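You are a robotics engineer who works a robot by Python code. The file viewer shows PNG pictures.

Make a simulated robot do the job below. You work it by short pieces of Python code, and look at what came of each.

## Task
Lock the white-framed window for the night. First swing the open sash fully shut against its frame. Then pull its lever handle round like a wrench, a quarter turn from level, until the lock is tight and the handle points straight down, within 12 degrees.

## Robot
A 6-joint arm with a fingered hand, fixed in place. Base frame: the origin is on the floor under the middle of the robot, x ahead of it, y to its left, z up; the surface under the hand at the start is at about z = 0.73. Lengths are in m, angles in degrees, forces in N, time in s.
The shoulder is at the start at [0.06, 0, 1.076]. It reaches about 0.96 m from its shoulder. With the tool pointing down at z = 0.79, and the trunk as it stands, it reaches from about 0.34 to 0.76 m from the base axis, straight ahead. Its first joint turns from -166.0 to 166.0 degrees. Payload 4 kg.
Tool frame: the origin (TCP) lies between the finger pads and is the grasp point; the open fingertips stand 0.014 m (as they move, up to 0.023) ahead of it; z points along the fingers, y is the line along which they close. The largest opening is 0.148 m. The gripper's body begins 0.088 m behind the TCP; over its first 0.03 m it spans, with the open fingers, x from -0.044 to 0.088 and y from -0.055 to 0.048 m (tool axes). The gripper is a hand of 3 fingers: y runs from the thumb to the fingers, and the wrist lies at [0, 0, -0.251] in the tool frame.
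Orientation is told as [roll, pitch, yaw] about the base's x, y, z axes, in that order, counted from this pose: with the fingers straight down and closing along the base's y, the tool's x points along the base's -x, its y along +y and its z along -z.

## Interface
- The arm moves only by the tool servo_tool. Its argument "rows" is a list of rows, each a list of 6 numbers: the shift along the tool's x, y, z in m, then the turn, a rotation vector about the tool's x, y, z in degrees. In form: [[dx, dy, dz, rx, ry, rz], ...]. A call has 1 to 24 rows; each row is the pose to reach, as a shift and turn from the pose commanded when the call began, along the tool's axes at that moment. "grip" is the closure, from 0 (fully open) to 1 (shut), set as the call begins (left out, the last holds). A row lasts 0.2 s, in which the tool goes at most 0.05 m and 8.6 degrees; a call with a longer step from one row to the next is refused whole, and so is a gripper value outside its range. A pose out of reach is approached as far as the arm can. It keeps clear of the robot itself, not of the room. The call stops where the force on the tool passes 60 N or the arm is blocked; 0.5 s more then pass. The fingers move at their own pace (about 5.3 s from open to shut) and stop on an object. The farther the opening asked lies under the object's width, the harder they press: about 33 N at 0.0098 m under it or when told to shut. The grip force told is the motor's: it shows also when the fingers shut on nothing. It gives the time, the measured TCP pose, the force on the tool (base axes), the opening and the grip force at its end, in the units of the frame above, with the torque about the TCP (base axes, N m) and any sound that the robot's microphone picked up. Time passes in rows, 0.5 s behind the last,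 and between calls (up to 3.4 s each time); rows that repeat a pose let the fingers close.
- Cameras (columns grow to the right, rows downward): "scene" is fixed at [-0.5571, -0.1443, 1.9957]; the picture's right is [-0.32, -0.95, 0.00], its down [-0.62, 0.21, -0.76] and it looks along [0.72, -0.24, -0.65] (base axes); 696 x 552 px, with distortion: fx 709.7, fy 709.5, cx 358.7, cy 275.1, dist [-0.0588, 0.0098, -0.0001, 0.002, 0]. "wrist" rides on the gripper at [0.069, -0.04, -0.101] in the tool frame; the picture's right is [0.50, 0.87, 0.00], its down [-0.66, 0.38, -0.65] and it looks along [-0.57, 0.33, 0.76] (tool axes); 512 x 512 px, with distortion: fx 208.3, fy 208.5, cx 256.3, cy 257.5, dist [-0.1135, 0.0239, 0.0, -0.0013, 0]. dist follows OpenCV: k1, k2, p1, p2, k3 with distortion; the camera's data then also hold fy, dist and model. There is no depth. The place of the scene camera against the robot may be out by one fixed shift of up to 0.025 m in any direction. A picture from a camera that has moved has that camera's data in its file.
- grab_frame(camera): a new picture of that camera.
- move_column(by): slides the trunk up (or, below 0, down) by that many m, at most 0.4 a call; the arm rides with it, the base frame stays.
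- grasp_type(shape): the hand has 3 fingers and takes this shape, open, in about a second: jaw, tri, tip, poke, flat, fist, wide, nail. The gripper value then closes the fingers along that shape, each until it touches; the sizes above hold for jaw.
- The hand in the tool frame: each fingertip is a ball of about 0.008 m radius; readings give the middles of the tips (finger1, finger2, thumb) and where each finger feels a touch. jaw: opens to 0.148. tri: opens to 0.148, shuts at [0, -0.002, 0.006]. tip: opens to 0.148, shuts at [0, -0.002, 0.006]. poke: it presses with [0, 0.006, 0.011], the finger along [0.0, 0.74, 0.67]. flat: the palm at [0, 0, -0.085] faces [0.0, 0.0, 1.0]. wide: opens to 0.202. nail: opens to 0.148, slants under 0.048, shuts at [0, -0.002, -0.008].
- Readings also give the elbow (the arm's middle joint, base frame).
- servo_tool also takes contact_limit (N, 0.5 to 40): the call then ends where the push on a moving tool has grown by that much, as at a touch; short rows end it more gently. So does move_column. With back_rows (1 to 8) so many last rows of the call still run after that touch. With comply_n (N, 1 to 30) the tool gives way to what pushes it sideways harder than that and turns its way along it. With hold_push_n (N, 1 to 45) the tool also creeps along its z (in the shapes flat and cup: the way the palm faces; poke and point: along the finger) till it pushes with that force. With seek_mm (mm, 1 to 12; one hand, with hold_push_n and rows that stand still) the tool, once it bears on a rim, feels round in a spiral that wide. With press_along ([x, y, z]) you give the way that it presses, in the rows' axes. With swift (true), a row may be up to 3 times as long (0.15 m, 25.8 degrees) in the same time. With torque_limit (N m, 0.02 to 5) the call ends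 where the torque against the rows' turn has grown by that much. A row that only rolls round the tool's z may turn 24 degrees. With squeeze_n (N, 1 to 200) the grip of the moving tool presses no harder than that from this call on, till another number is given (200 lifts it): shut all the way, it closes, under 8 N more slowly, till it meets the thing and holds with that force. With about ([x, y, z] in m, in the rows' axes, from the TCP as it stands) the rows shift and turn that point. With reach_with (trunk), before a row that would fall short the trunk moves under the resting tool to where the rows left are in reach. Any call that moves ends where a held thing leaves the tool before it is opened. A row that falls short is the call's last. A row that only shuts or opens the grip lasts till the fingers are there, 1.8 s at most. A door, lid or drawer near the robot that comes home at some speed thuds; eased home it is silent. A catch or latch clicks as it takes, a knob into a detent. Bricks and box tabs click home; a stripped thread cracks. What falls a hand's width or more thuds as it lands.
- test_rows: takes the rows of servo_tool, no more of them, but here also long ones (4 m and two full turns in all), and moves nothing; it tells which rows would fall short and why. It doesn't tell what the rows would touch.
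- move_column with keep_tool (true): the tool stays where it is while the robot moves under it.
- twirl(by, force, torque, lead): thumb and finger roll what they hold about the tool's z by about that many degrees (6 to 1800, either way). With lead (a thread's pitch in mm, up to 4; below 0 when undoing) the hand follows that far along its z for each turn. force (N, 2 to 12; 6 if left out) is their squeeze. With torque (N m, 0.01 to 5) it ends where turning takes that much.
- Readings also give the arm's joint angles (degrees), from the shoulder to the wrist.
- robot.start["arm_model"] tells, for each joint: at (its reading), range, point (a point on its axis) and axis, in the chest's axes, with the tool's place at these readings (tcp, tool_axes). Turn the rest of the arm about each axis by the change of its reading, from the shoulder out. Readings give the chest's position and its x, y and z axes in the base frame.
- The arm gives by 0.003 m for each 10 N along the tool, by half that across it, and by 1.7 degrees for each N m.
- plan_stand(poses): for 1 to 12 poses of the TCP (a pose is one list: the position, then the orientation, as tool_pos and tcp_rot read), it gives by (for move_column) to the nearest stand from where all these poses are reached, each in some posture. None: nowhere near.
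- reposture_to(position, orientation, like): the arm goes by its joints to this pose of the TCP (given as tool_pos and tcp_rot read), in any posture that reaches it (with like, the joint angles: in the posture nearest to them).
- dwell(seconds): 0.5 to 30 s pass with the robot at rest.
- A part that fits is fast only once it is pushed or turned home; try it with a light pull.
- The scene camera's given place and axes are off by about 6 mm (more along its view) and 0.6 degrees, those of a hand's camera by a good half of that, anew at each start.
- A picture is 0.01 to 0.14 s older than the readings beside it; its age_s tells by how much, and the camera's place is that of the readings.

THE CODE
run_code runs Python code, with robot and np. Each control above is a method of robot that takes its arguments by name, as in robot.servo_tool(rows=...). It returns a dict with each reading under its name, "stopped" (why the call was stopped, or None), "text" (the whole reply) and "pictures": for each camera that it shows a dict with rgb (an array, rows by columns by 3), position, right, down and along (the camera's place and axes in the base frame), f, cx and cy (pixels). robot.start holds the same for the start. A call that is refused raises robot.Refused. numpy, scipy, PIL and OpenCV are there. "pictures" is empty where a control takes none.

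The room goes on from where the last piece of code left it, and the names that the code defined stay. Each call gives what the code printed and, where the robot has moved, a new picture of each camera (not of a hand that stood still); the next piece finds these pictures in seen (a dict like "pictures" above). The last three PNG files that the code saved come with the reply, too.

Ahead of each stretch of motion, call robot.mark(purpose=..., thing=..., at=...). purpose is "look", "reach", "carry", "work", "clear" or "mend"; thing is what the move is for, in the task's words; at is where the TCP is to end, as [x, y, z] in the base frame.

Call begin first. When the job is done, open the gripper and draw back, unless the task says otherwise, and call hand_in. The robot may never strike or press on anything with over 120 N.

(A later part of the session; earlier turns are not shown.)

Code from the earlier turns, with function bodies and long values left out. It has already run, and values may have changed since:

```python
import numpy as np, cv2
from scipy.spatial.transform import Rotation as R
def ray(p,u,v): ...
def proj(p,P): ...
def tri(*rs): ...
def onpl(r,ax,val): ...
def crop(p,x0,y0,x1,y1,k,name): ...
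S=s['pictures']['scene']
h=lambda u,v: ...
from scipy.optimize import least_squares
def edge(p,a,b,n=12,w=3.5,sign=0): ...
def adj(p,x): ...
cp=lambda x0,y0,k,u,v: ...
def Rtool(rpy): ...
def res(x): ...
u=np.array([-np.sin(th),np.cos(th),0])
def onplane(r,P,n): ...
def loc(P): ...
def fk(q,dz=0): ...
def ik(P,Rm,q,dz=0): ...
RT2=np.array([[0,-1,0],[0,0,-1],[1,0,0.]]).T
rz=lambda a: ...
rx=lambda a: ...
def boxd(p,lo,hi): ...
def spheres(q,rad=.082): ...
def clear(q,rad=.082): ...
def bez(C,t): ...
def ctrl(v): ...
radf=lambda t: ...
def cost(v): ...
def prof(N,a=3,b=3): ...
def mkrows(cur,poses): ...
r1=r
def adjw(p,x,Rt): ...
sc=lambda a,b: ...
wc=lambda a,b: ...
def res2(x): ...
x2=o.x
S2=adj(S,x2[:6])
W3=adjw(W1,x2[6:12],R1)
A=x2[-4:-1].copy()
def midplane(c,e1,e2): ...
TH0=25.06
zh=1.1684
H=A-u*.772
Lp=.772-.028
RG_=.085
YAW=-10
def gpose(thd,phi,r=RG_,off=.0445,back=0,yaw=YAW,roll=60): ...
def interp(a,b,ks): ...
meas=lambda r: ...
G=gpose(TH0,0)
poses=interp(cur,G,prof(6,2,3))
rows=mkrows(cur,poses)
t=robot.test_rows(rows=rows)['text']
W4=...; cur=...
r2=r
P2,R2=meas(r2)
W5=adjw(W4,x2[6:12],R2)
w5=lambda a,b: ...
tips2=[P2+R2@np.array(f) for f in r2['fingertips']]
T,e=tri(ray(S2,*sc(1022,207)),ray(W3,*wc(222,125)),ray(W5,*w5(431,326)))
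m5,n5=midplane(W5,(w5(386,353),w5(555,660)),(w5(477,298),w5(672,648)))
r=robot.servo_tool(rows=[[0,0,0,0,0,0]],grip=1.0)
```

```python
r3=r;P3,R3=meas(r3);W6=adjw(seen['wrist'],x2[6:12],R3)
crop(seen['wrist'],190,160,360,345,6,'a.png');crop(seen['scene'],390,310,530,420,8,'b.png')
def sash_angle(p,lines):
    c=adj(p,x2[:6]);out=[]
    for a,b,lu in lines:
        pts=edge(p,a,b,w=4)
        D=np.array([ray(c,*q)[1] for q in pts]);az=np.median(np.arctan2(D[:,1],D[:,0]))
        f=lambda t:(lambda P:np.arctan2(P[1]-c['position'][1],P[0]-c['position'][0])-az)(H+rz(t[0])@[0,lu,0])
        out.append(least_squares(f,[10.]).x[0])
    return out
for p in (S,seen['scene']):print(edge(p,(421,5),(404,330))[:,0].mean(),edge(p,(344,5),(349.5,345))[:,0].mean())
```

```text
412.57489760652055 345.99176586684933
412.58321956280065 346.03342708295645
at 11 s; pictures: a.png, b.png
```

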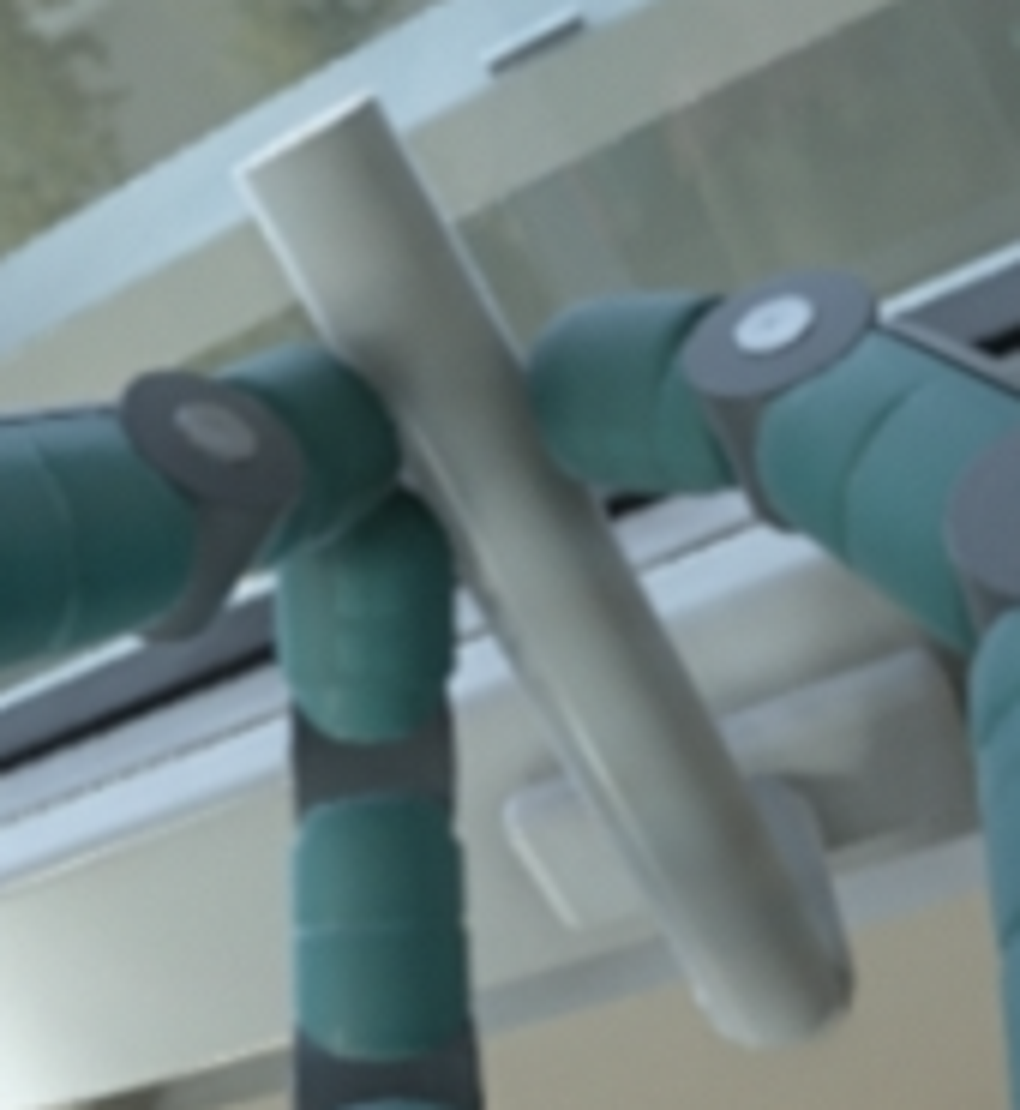

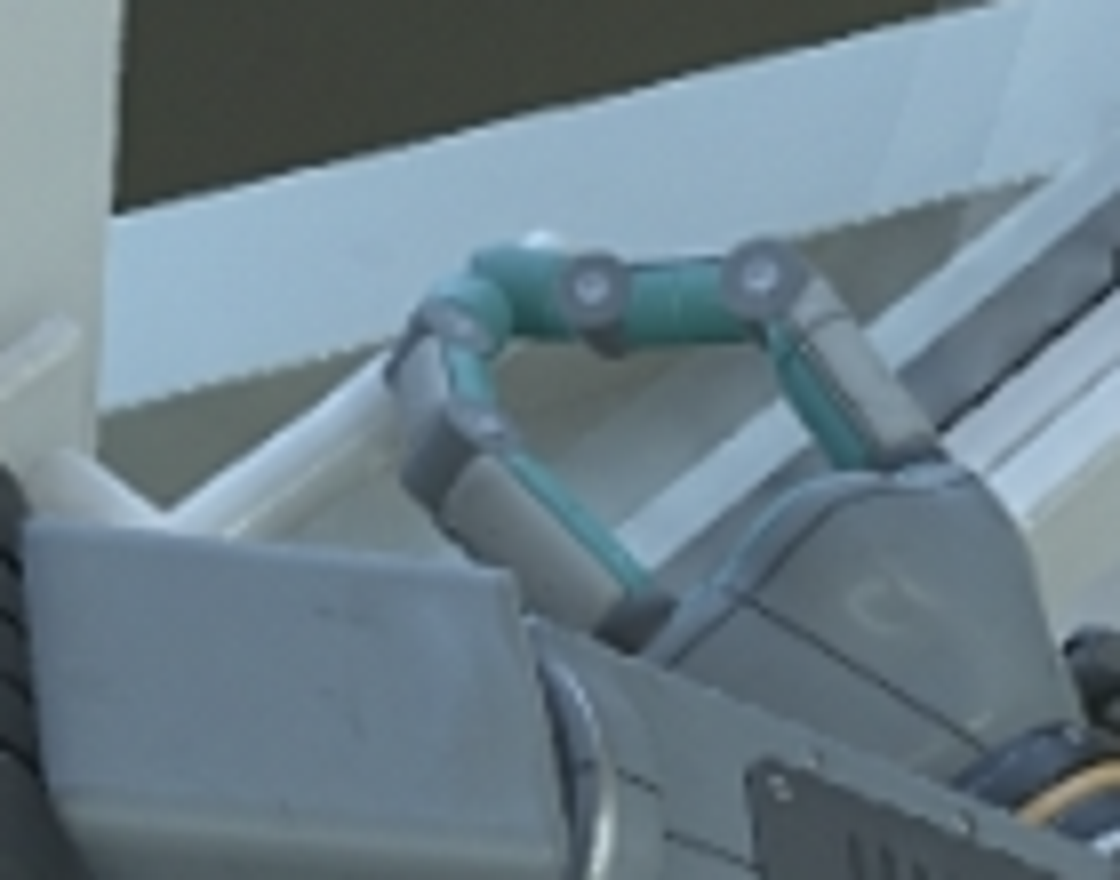

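```python
def swing(pose,a): return (H+rz(a)@(pose[0]-H),rz(a)@pose[1])
cur=(P2,R2);g0=cur
poses=[swing(g0,-22.0*k) for k in prof(20,4,4)];rows=mkrows(cur,poses)
t=robot.test_rows(rows=rows)['text'];print(t)
if t.startswith('every row'):
    robot.mark(purpose="work",thing="open sash, swung shut against its frame",at=[float(v) for v in poses[-1][0]])
    r=robot.servo_tool(rows=rows);print(r['text']);cur=poses[-1];print(cur[0])
```

```text
every row is in reach
fingertips at the last pose, as now bent (base frame): [[0.389, -0.427, 1.152], [0.383, -0.427, 1.179], [0.386, -0.437, 1.178]]
clock: 15.4
tool_pos: [0.3846, -0.4309, 1.1745]
tcp_rot: [-90.3, -59.9, 82.9]
contact_force: [-0.3, -9.0, 5.2]
wrist_torque: [0.05, -0.04, -0.04]
gripper_width: 0.0192
grasp_force: 33.5
shape: jaw
fingertips: [[0.0183, 0.0084, 0.005], [-0.006, -0.0016, -0.0004], [0.0001, -0.0111, 0.0031]]
touch: [[0.0131, 0.0075, 0.0051], [-0.0023, -0.0006, 0.0046], [0.0027, -0.0093, 0.0036]]
joint angles: [79.0, 25.2, 0.0, 121.3, 76.3, 96.1, 62.9]
elbow: [0.0958, -0.196, 1.4152]
joints allow a turn about the tool's z of: [110.0, -230.0]
trunk travel left (down, up): [-0.507, 0.083]
chest position: [-0.001, -0.0018, 1.0758]
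chest axes: [[1.0, 0.0, 0.0004], [0.0, 1.0, 0.0012], [-0.0004, -0.0012, 1.0]]
[ 0.383  -0.4282  1.1744]
at 15 s; pictures: scene, wrist
```

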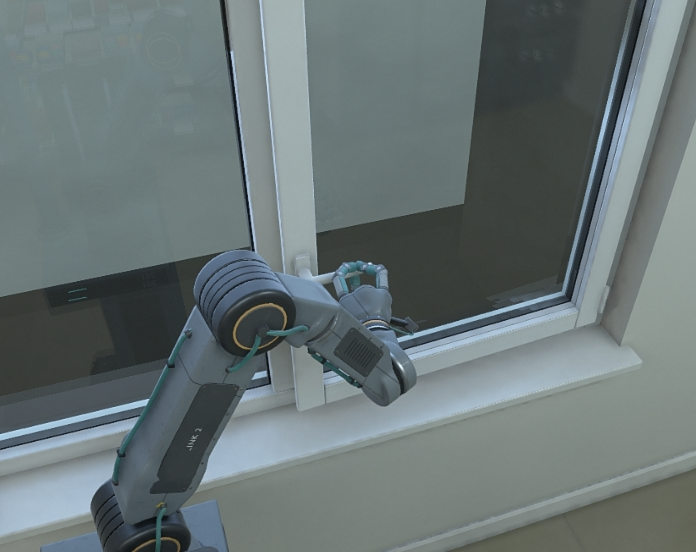

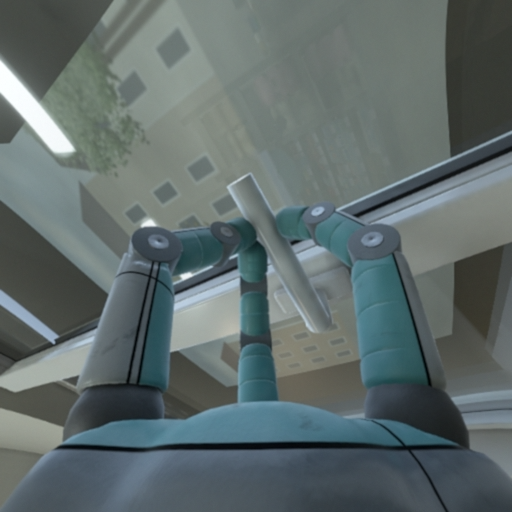

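```python
r4=r;S5=seen['scene'];W7=seen['wrist']
poses=[]
for k in np.linspace(0,1,13)[1:]:
    kk=1-(1-k)**1.4
    P,Rm=swing(cur,-3.8*kk);poses.append((P+np.array([0,-.0025,0])*min(1,2*kk),Rm))
rows=mkrows(cur,poses)
robot.mark(purpose="work",thing="open sash, swung shut against its frame",at=[float(v) for v in poses[-3][0]])
r=robot.servo_tool(rows=rows,contact_limit=16);print(r['text']);print(poses[-1][0])
```

```text
clock: 18.3
tool_pos: [0.4176, -0.4277, 1.1752]
tcp_rot: [-90.7, -59.7, 79.9]
contact_force: [-5.4, -2.9, 2.3]
wrist_torque: [-0.17, 0.11, -0.06]
gripper_width: 0.0202
grasp_force: 32.9
shape: jaw
fingertips: [[0.0172, 0.01, 0.0052], [-0.006, -0.0016, 0.0001], [0.0003, -0.0101, 0.002]]
touch: [[0.0129, 0.008, 0.0053], -, [0.0018, -0.0072, 0.0031]]
joint angles: [73.6, 24.6, 0.0, 123.0, 86.8, 90.7, 62.2]
elbow: [0.1189, -0.1897, 1.4176]
joints allow a turn about the tool's z of: [110.0, -230.0]
trunk travel left (down, up): [-0.507, 0.083]
chest position: [-0.0014, -0.0013, 1.0758]
chest axes: [[1.0, 0.0003, 0.001], [-0.0003, 1.0, 0.0007], [-0.001, -0.0007, 1.0]]
stopped in row 12: the force on the tool changed by as much as was asked; the commanded pose now lies on the row's line, as far along as the tool got
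[ 0.4267 -0.4264  1.1744]
at 18 s; pictures: scene, wrist
```

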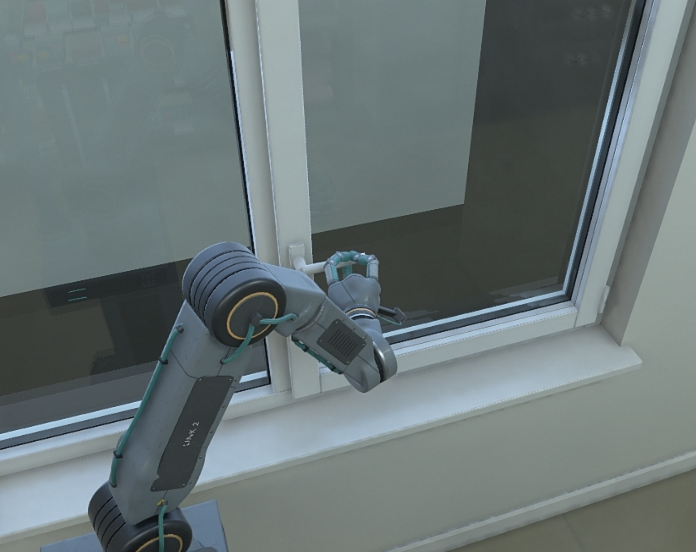

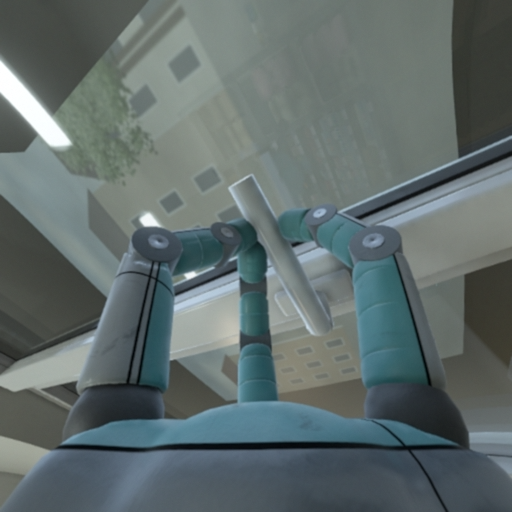

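```python
r5=r;P5,R5=meas(r5);S6=seen['scene'];W8=adjw(seen['wrist'],x2[6:12],R5)
def hdir(p,a,b,w=2.5,sign=0,c=None):
    pts=edge(p,a,b,n=25,w=w,sign=sign);D=np.array([ray(c or S2,*q)[1] for q in pts]);_,sv,vt=np.linalg.svd(D);d=np.cross(vt[2],[0,0,1])
    return np.degrees(np.arctan2(d[1],d[0]))%180-90,sv[2]*p['f']/5
print(hdir(S6,(402,346),(570,306),w=2),hdir(S6,(400,339),(565,300),w=2,sign=1),hdir(S6,(402,370),(570,329),w=3))
def stile(p,a,b):
    pts=edge(p,a,b,n=20,w=3);D=np.array([ray(S2,*q)[1] for q in pts]);return np.median(np.arctan2(D[:,1],D[:,0]))
def azof(t,lu):
    P=H+rz(t)@[0,lu,0]-S2['position'];return np.arctan2(P[1],P[0])
a0=stile(S,(421,5),(404,330));lu=least_squares(lambda v:azof(TH0,v[0])-a0,[.7]).x[0];print(lu)
a1=stile(S6,(298,5),(311,225));print(least_squares(lambda v:azof(v[0],lu)-a1,[1.]).x)
crop(S6,270,225,400,305,9,'a.png');crop(S6,260,270,640,430,3,'b.png');crop(seen['wrist'],190,160,360,345,6,'c.png')
print('arc angle',TH0+np.degrees(np.arctan2(*(P5-H)[1::-1])-np.arctan2(*(P3-H)[1::-1])))
```

```text
(np.float64(0.009573003428272386), np.float64(0.10768415191045996)) (np.float64(-0.3419447504578841), np.float64(0.11158882301502501)) (np.float64(0.12063278788272669), np.float64(0.060864863223876964))
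0.7129666089207243
[0.5652]
arc angle 0.21335821766628627
at 18 s; pictures: a.png, b.png, c.png
```

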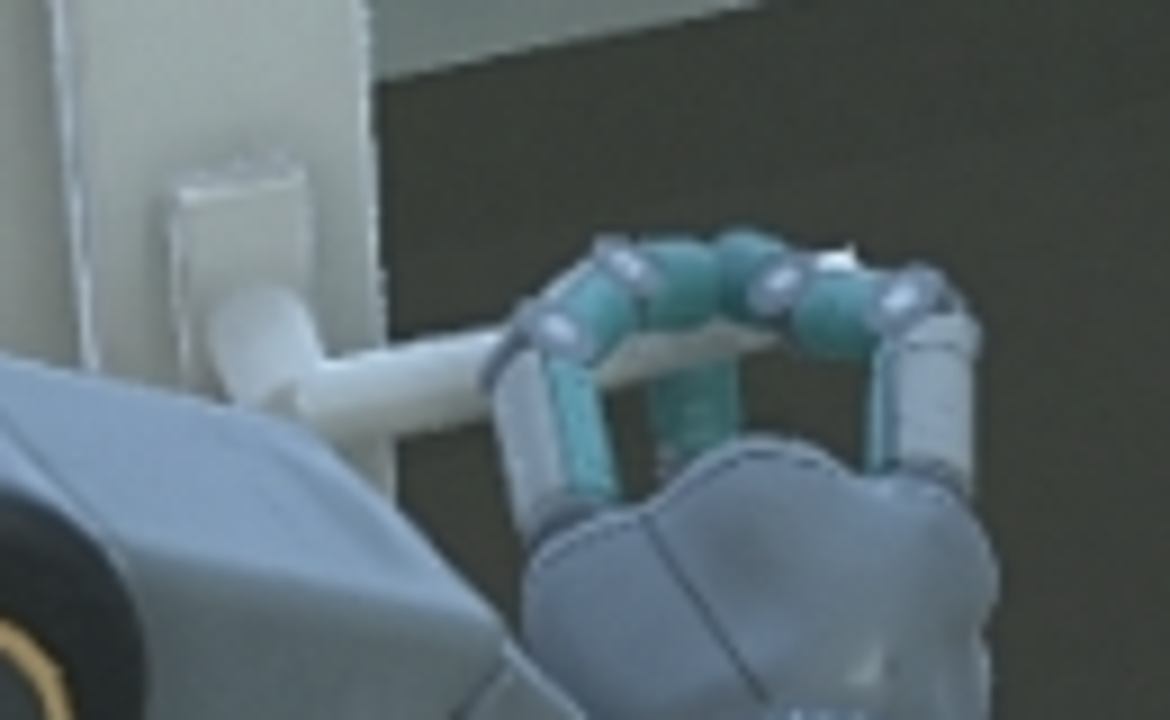

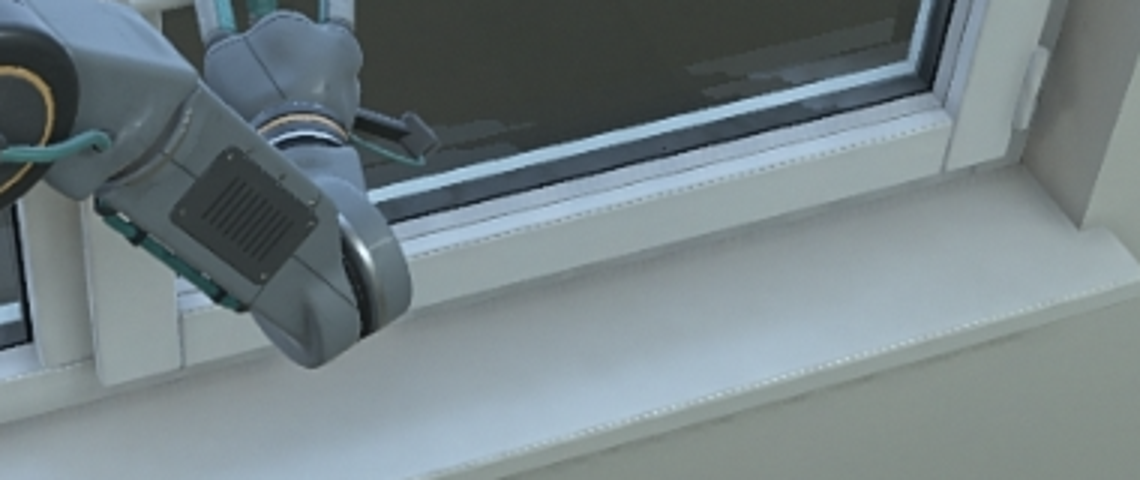

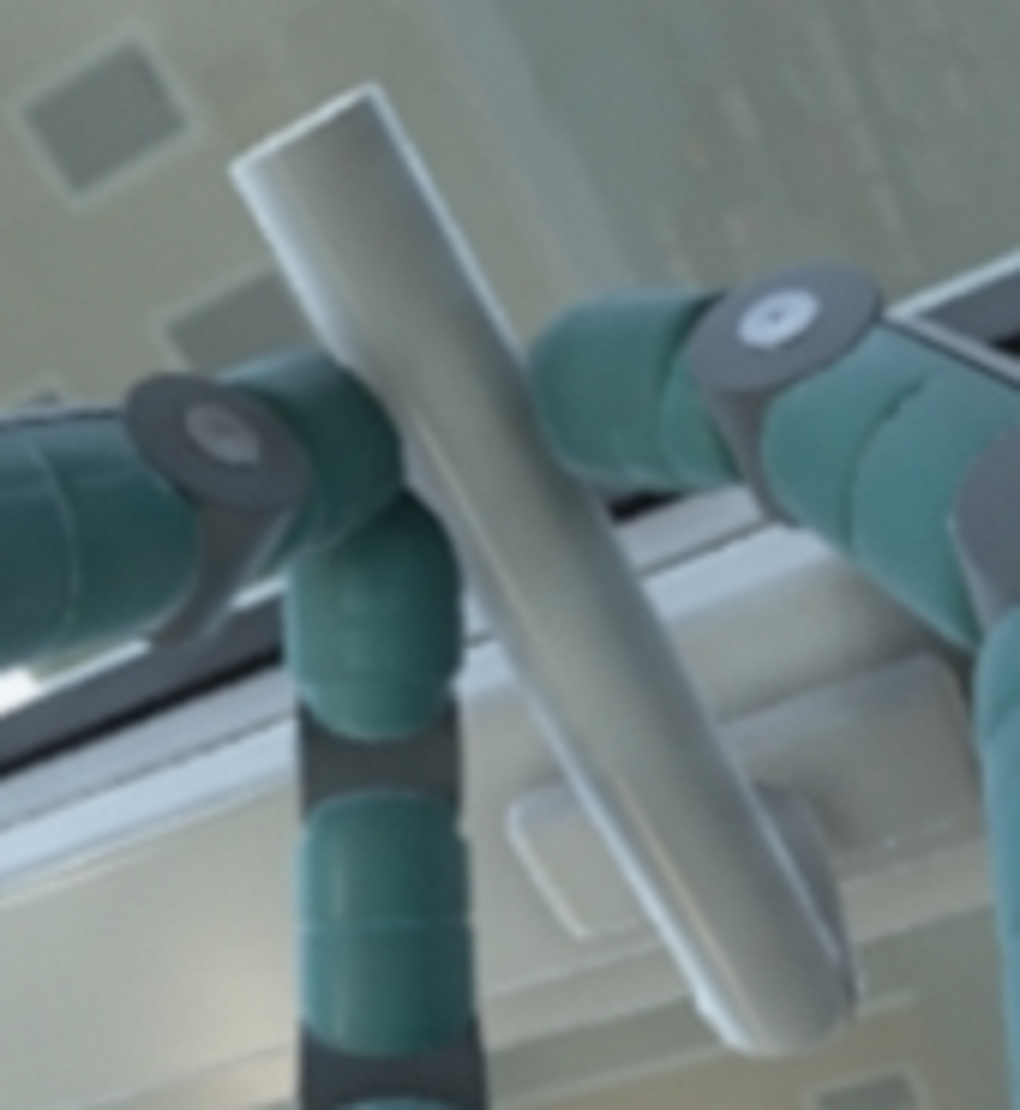

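```python
pt=onpl(ray(S2,*cp(270,225,9,241,187)),2,1.2018);print('plate top',pt)
PV=np.array([.42,-.3435,1.1686])
def turn(pose,a): return (PV+rx(a)@(pose[0]-PV),rx(a)@pose[1])
cur=(np.array([P5[0]+.0005,-.4268,1.1744]),swing(g0,-25.0)[1]);g1=cur
poses=[(g1[0]+[.003,0,0],g1[1])]
for k in prof(20,2,2):
    P,Rm=turn(g1,91*k);poses.append((P+[.003+.001*k,0,0],Rm))
rows=mkrows(cur,poses)
t=robot.test_rows(rows=rows)['text'];print(t)
if t.startswith('every row') and abs(pt[1]-PV[1])<.004:
    robot.mark(purpose="work",thing="lever handle, a quarter turn down to lock",at=[float(v) for v in poses[-1][0]])
    r=robot.servo_tool(rows=rows,contact_limit=35);print(r['text']);print(poses[-1][0])
```

```text
plate top [ 0.4541 -0.3433  1.2018]
every row is in reach
fingertips at the last pose, as now bent (base frame): [[0.428, -0.327, 1.083], [0.424, -0.353, 1.085], [0.424, -0.352, 1.075]]
clock: 24.6
tool_pos: [0.4179, -0.3579, 1.0861]
tcp_rot: [78.2, -29.9, -85.4]
contact_force: [-13.3, -29.2, 0.2]
wrist_torque: [-0.43, 0.15, -0.01]
gripper_width: 0.0211
grasp_force: 33.4
shape: jaw
fingertips: [[0.0182, 0.008, 0.005], [-0.0062, -0.0027, -0.0012], [0.0002, -0.0105, 0.0018]]
touch: [[0.0138, 0.0062, 0.0047], [-0.0025, -0.0032, 0.0037], [0.0022, -0.0088, 0.0031]]
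joint angles: [72.0, 27.5, 0.0, 130.5, 78.7, 87.3, 145.7]
elbow: [0.1217, -0.2046, 1.4058]
joints allow a turn about the tool's z of: [20.0, -310.0]
trunk travel left (down, up): [-0.507, 0.083]
chest position: [-0.0011, -0.0038, 1.0753]
chest axes: [[1.0, -0.0002, 0.0016], [0.0002, 1.0, 0.0033], [-0.0016, -0.0033, 1.0]]
[ 0.4221 -0.3478  1.0852]
at 25 s; pictures: scene, wrist
```

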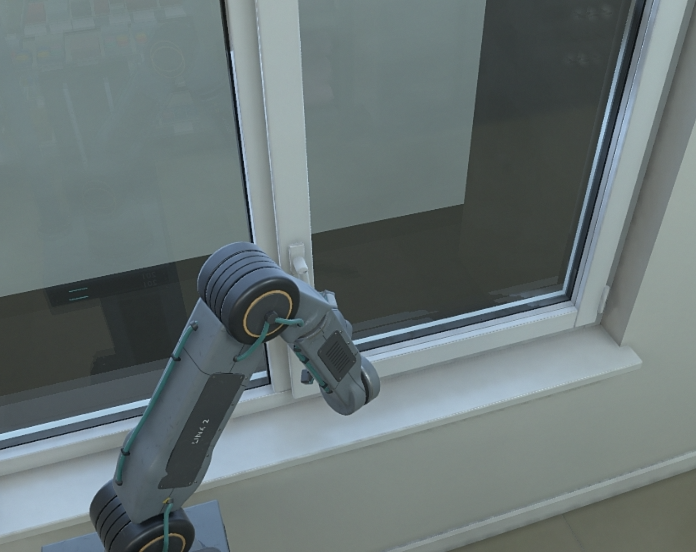

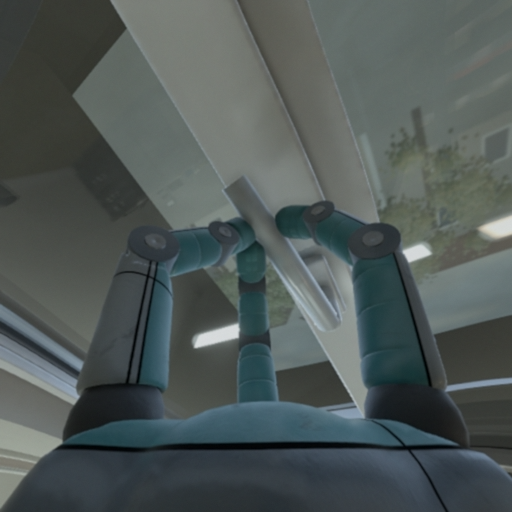

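```python
r6=r;P6,R6=meas(r6);cur=poses[-1];W9=adjw(seen['wrist'],x2[6:12],R6)
crop(seen['wrist'],190,160,360,345,6,'c.png')
a=onpl(ray(W9,234.5,182.5),0,.4265);b=onpl(ray(W9,328,321),0,.4215);print(a,b,np.degrees(np.arctan2(b[2]-a[2],b[1]-a[1])))
a1=stile(seen['scene'],(298,5),(311,225));print(least_squares(lambda v:azof(v[0],lu)-a1,[1.]).x)
```

```text
[ 0.4265 -0.3557  1.0466] [ 0.4215 -0.3452  1.1629] 84.83541516075178
[0.5652]
at 25 s; pictures: c.png
```

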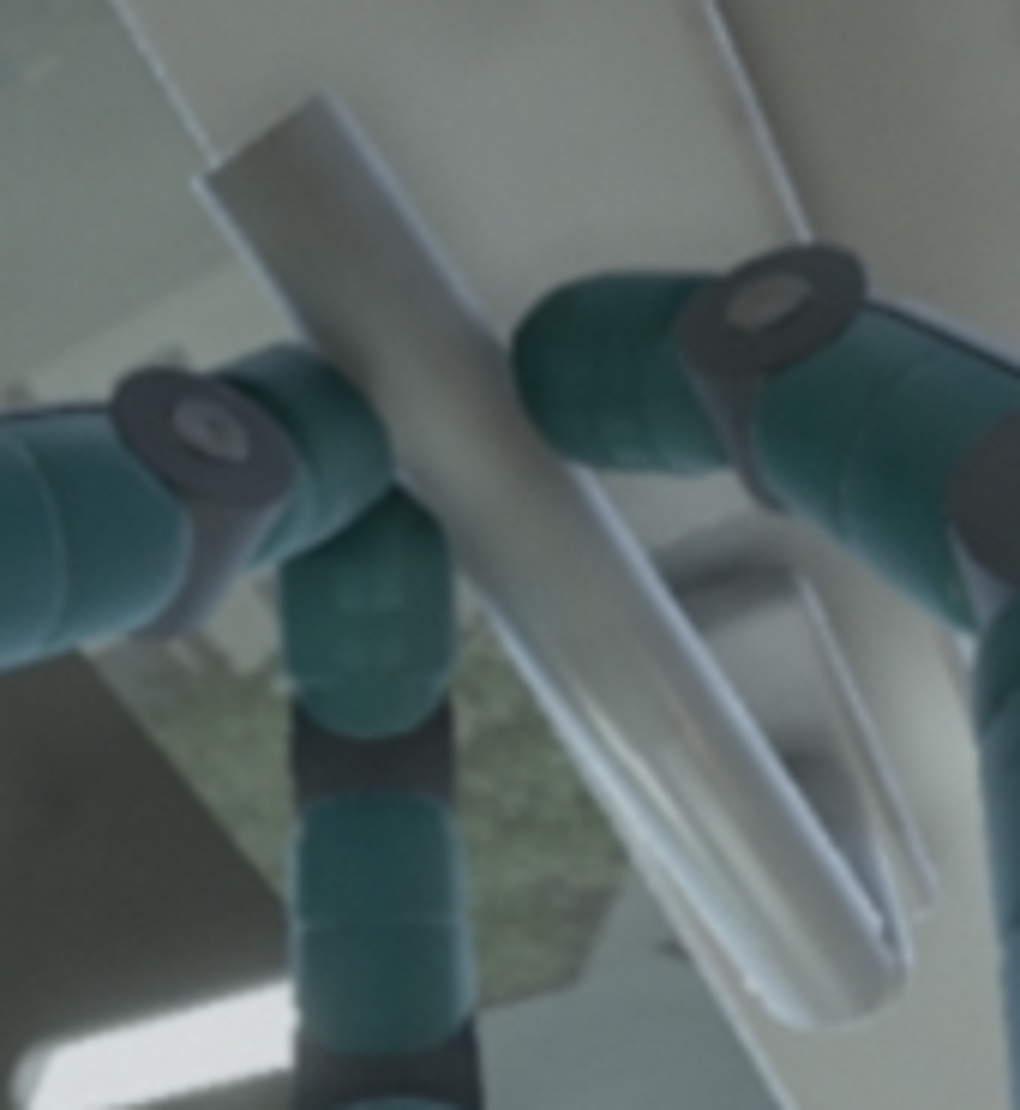

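```python
poses=[]
for k in (.3,.6,.85,1.):
    poses.append((turn(cur,7*k)[0]-[.001*k,0,0],turn(cur,4*k)[1]))
rows=mkrows(cur,poses)
robot.mark(purpose="work",thing="lever handle, a quarter turn down to lock",at=[float(v) for v in turn((P6,R6),5.2)[0]])
r=robot.servo_tool(rows=rows,contact_limit=12);print(r['text']);print(poses[-1][0])
r7=r;P7,R7=meas(r7);Wl=robot.grab_frame(camera='wrist')['pictures']['wrist'];crop(Wl,190,160,360,345,6,'c.png')
```

```text
clock: 25.8
tool_pos: [0.4179, -0.3506, 1.0854]
tcp_rot: [78.9, -25.7, -85.8]
contact_force: [-12.2, -34.3, -0.2]
wrist_torque: [-0.52, 0.18, -0.04]
gripper_width: 0.0213
grasp_force: 33.0
shape: jaw
fingertips: [[0.0182, 0.008, 0.005], [-0.0062, -0.0027, -0.0012], [-0.0006, -0.0118, 0.0018]]
touch: [[0.0145, 0.0055, 0.0054], [-0.0022, -0.004, 0.0045], [0.0023, -0.0105, 0.0034]]
joint angles: [71.8, 27.2, 0.0, 131.5, 78.3, 87.7, 149.0]
elbow: [0.1258, -0.2008, 1.4063]
joints allow a turn about the tool's z of: [20.0, -320.0]
trunk travel left (down, up): [-0.507, 0.083]
chest position: [-0.0004, -0.0043, 1.0764]
chest axes: [[1.0, -0.0003, 0.0014], [0.0003, 1.0, 0.004], [-0.0014, -0.004, 1.0]]
heard: thud
[ 0.4211 -0.3377  1.0853]
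at 26 s; pictures: scene, wrist, c.png
```

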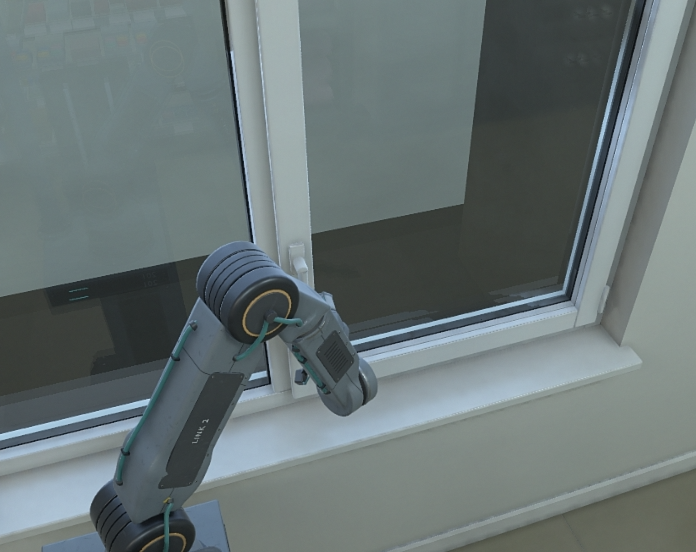

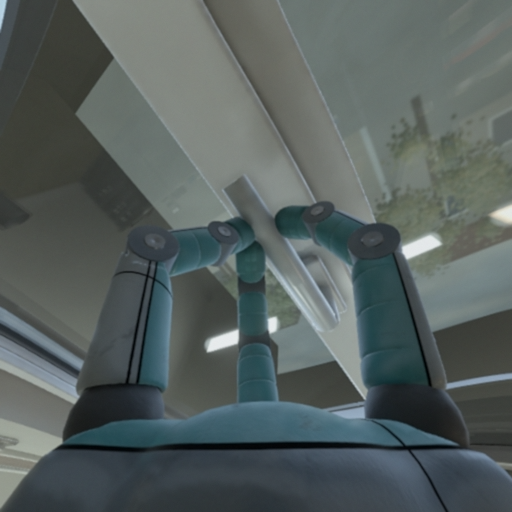

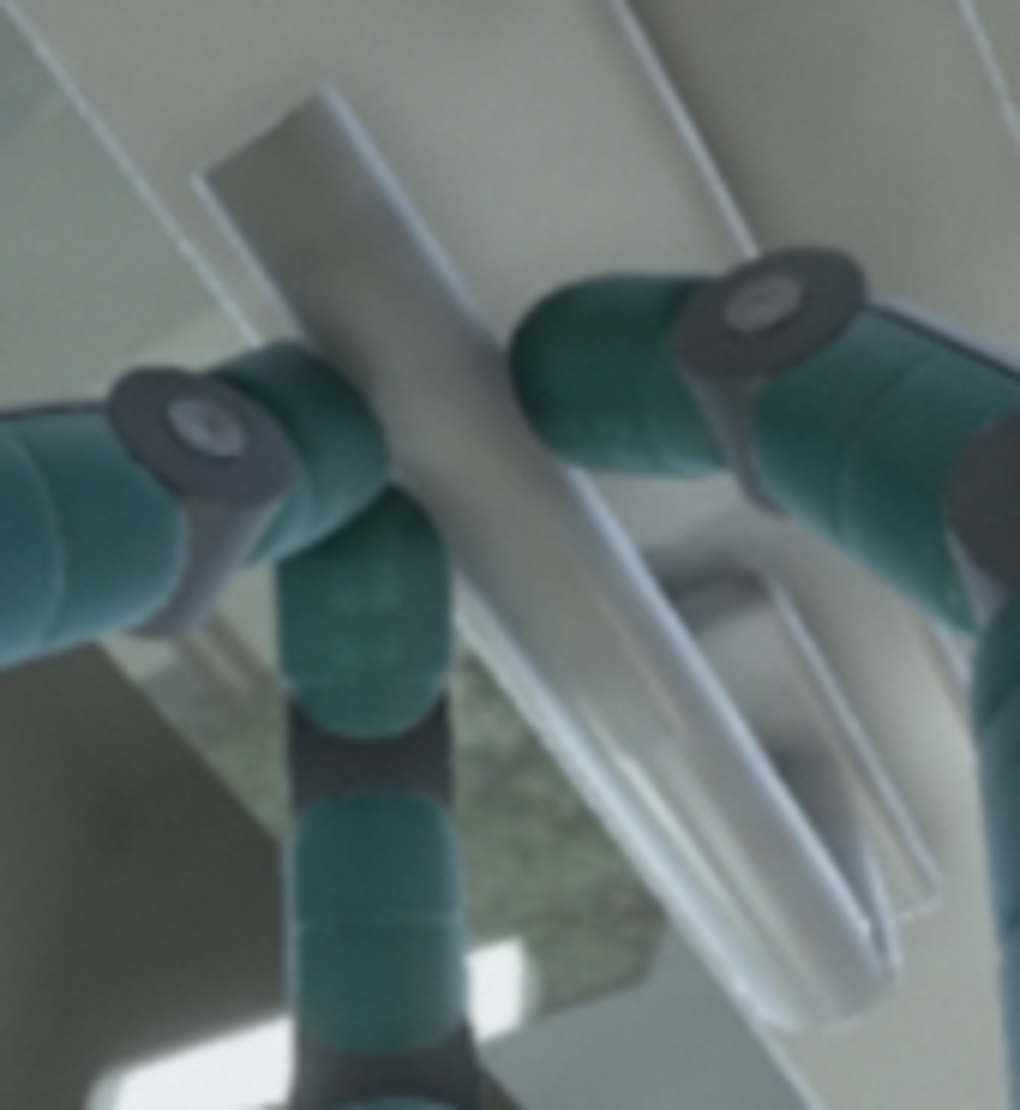

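```python
cur=poses[-1];W9=adjw(seen['wrist'],x2[6:12],R7)
a=onpl(ray(W9,234.5,182),0,.4265);b=onpl(ray(W9,326,321.5),0,.4215);ang=np.degrees(np.arctan2(b[2]-a[2],b[1]-a[1]));print(a,b,ang)
free=(P7+[0,.0005,0],R7)
poses=interp(cur,free,[.55,1.])
for d in [.0003,.001,.003,.008,.02,.04,.065,.09,.112,.128,.137,.14]:
    poses.append((free[0]-[d,0,0],R7))
rows=mkrows(cur,poses)
t=robot.test_rows(rows=rows)['text'];print(t)
if t.startswith('every row') and abs(ang-90)<3:
    robot.mark(purpose="clear",thing="lever handle",at=[float(v) for v in poses[-1][0]])
    r=robot.servo_tool(rows=rows,grip=0.4);print(r['text'])
```

```text
[ 0.4265 -0.3448  1.0466] [ 0.4215 -0.3443  1.1643] 89.73614434491826
every row is in reach
fingertips at the last pose, as now bent (base frame): [[0.284, -0.328, 1.082], [0.278, -0.355, 1.084], [0.279, -0.353, 1.073]]
clock: 29.4
tool_pos: [0.2804, -0.3465, 1.0839]
tcp_rot: [79.1, -25.8, -86.4]
contact_force: [0.0, -1.2, -1.1]
wrist_torque: [0.0, 0.0, 0.0]
gripper_width: 0.0892
grasp_force: 0.0
shape: jaw
fingertips: [[0.0454, 0.0258, 0.0056], [-0.0458, 0.0259, 0.0063], [0.0, -0.0521, 0.006]]
joint angles: [94.5, 26.3, 0.0, 135.1, 53.9, 98.0, 142.7]
elbow: [0.0439, -0.2056, 1.4105]
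joints allow a turn about the tool's z of: [30.0, -310.0]
trunk travel left (down, up): [-0.507, 0.083]
chest position: [0.0, -0.0004, 1.0758]
chest axes: [[1.0, 0.0, 0.0005], [0.0, 1.0, 0.0004], [-0.0005, -0.0004, 1.0]]
at 29 s; pictures: scene, wrist
```

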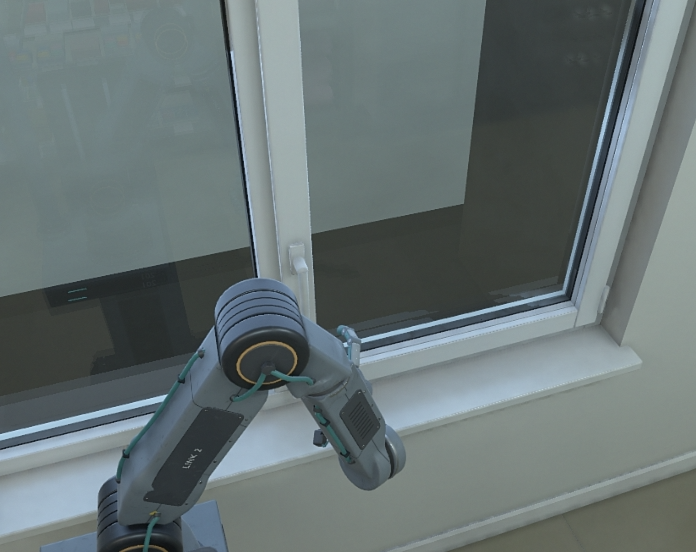

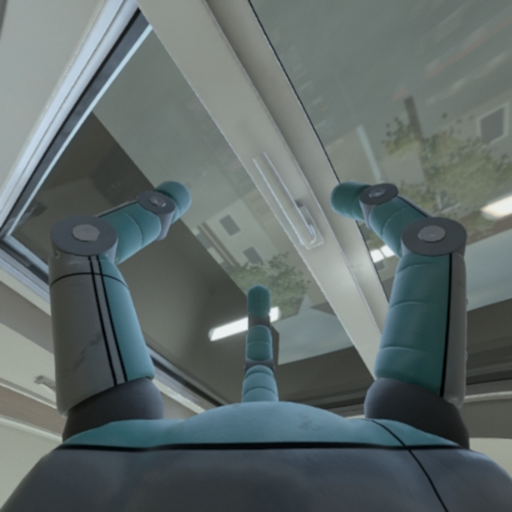

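```python
P8,R8=meas(r);Wz=adjw(seen['wrist'],x2[6:12],R8)
a=onpl(ray(Wz,259.5,155.5),0,.4265);b=onpl(ray(Wz,310,239),0,.4215);print(a,b,np.degrees(np.arctan2(b[2]-a[2],b[1]-a[1])))
Sz=seen['scene'];print(hdir(Sz,(402,346),(570,306),w=2),[edge(p,(298,5),(311,225),n=20)[:,0].mean() for p in (S6,Sz)])
crop(Sz,260,220,350,340,8,'a.png');crop(seen['wrist'],220,130,350,270,7,'c.png')
```

```text
[ 0.4265 -0.3432  1.0477] [ 0.4215 -0.3409  1.1675] 88.91120949161447
(np.float64(0.013404949288755574), np.float64(0.09623411676662383)) [np.float64(304.0857226432144), np.float64(304.09071393666966)]
at 29 s; pictures: a.png, c.png
```

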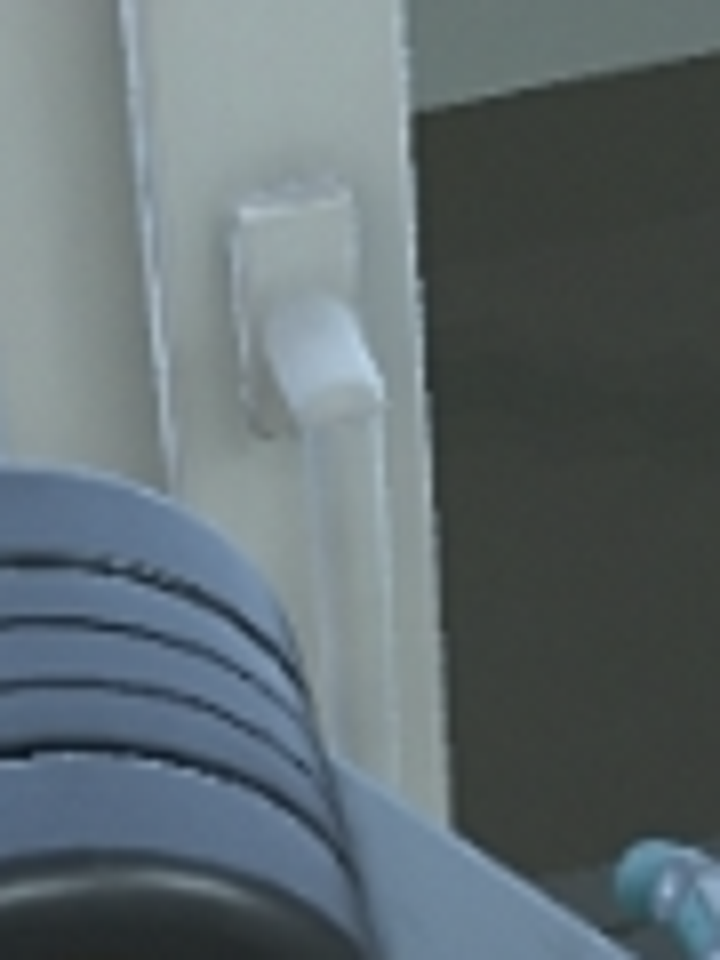

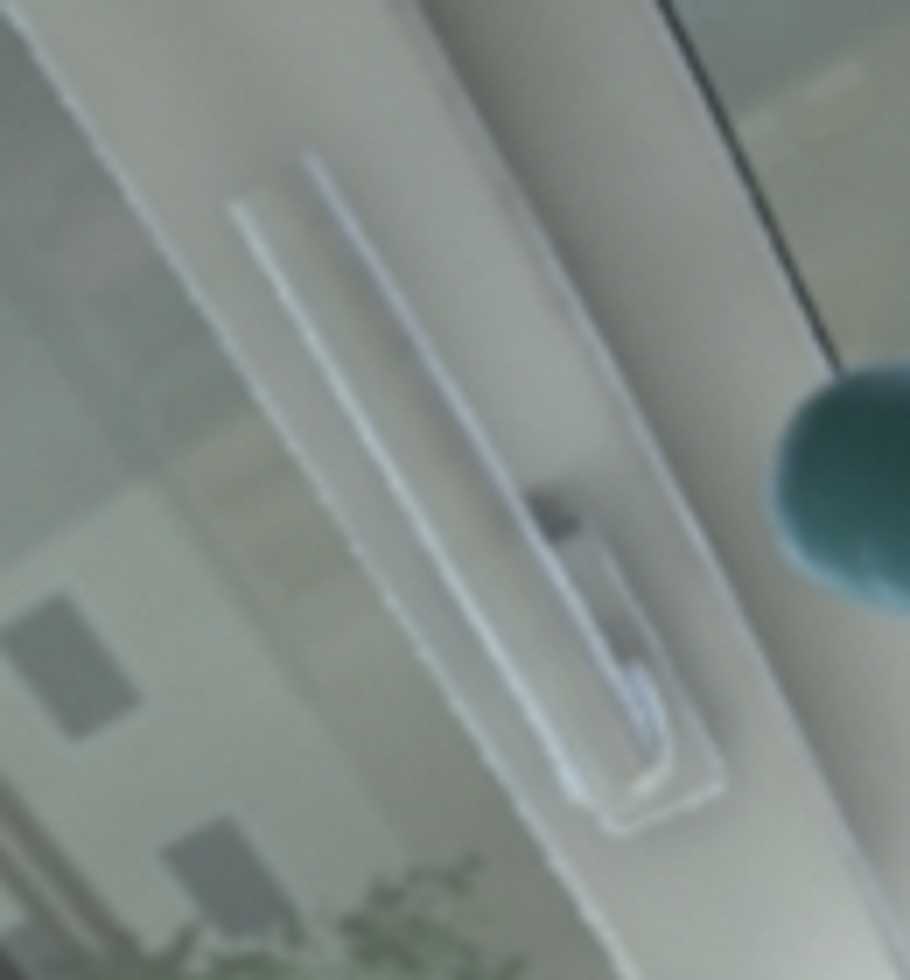

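Request:
hand_in()

```text
Handed in.
```

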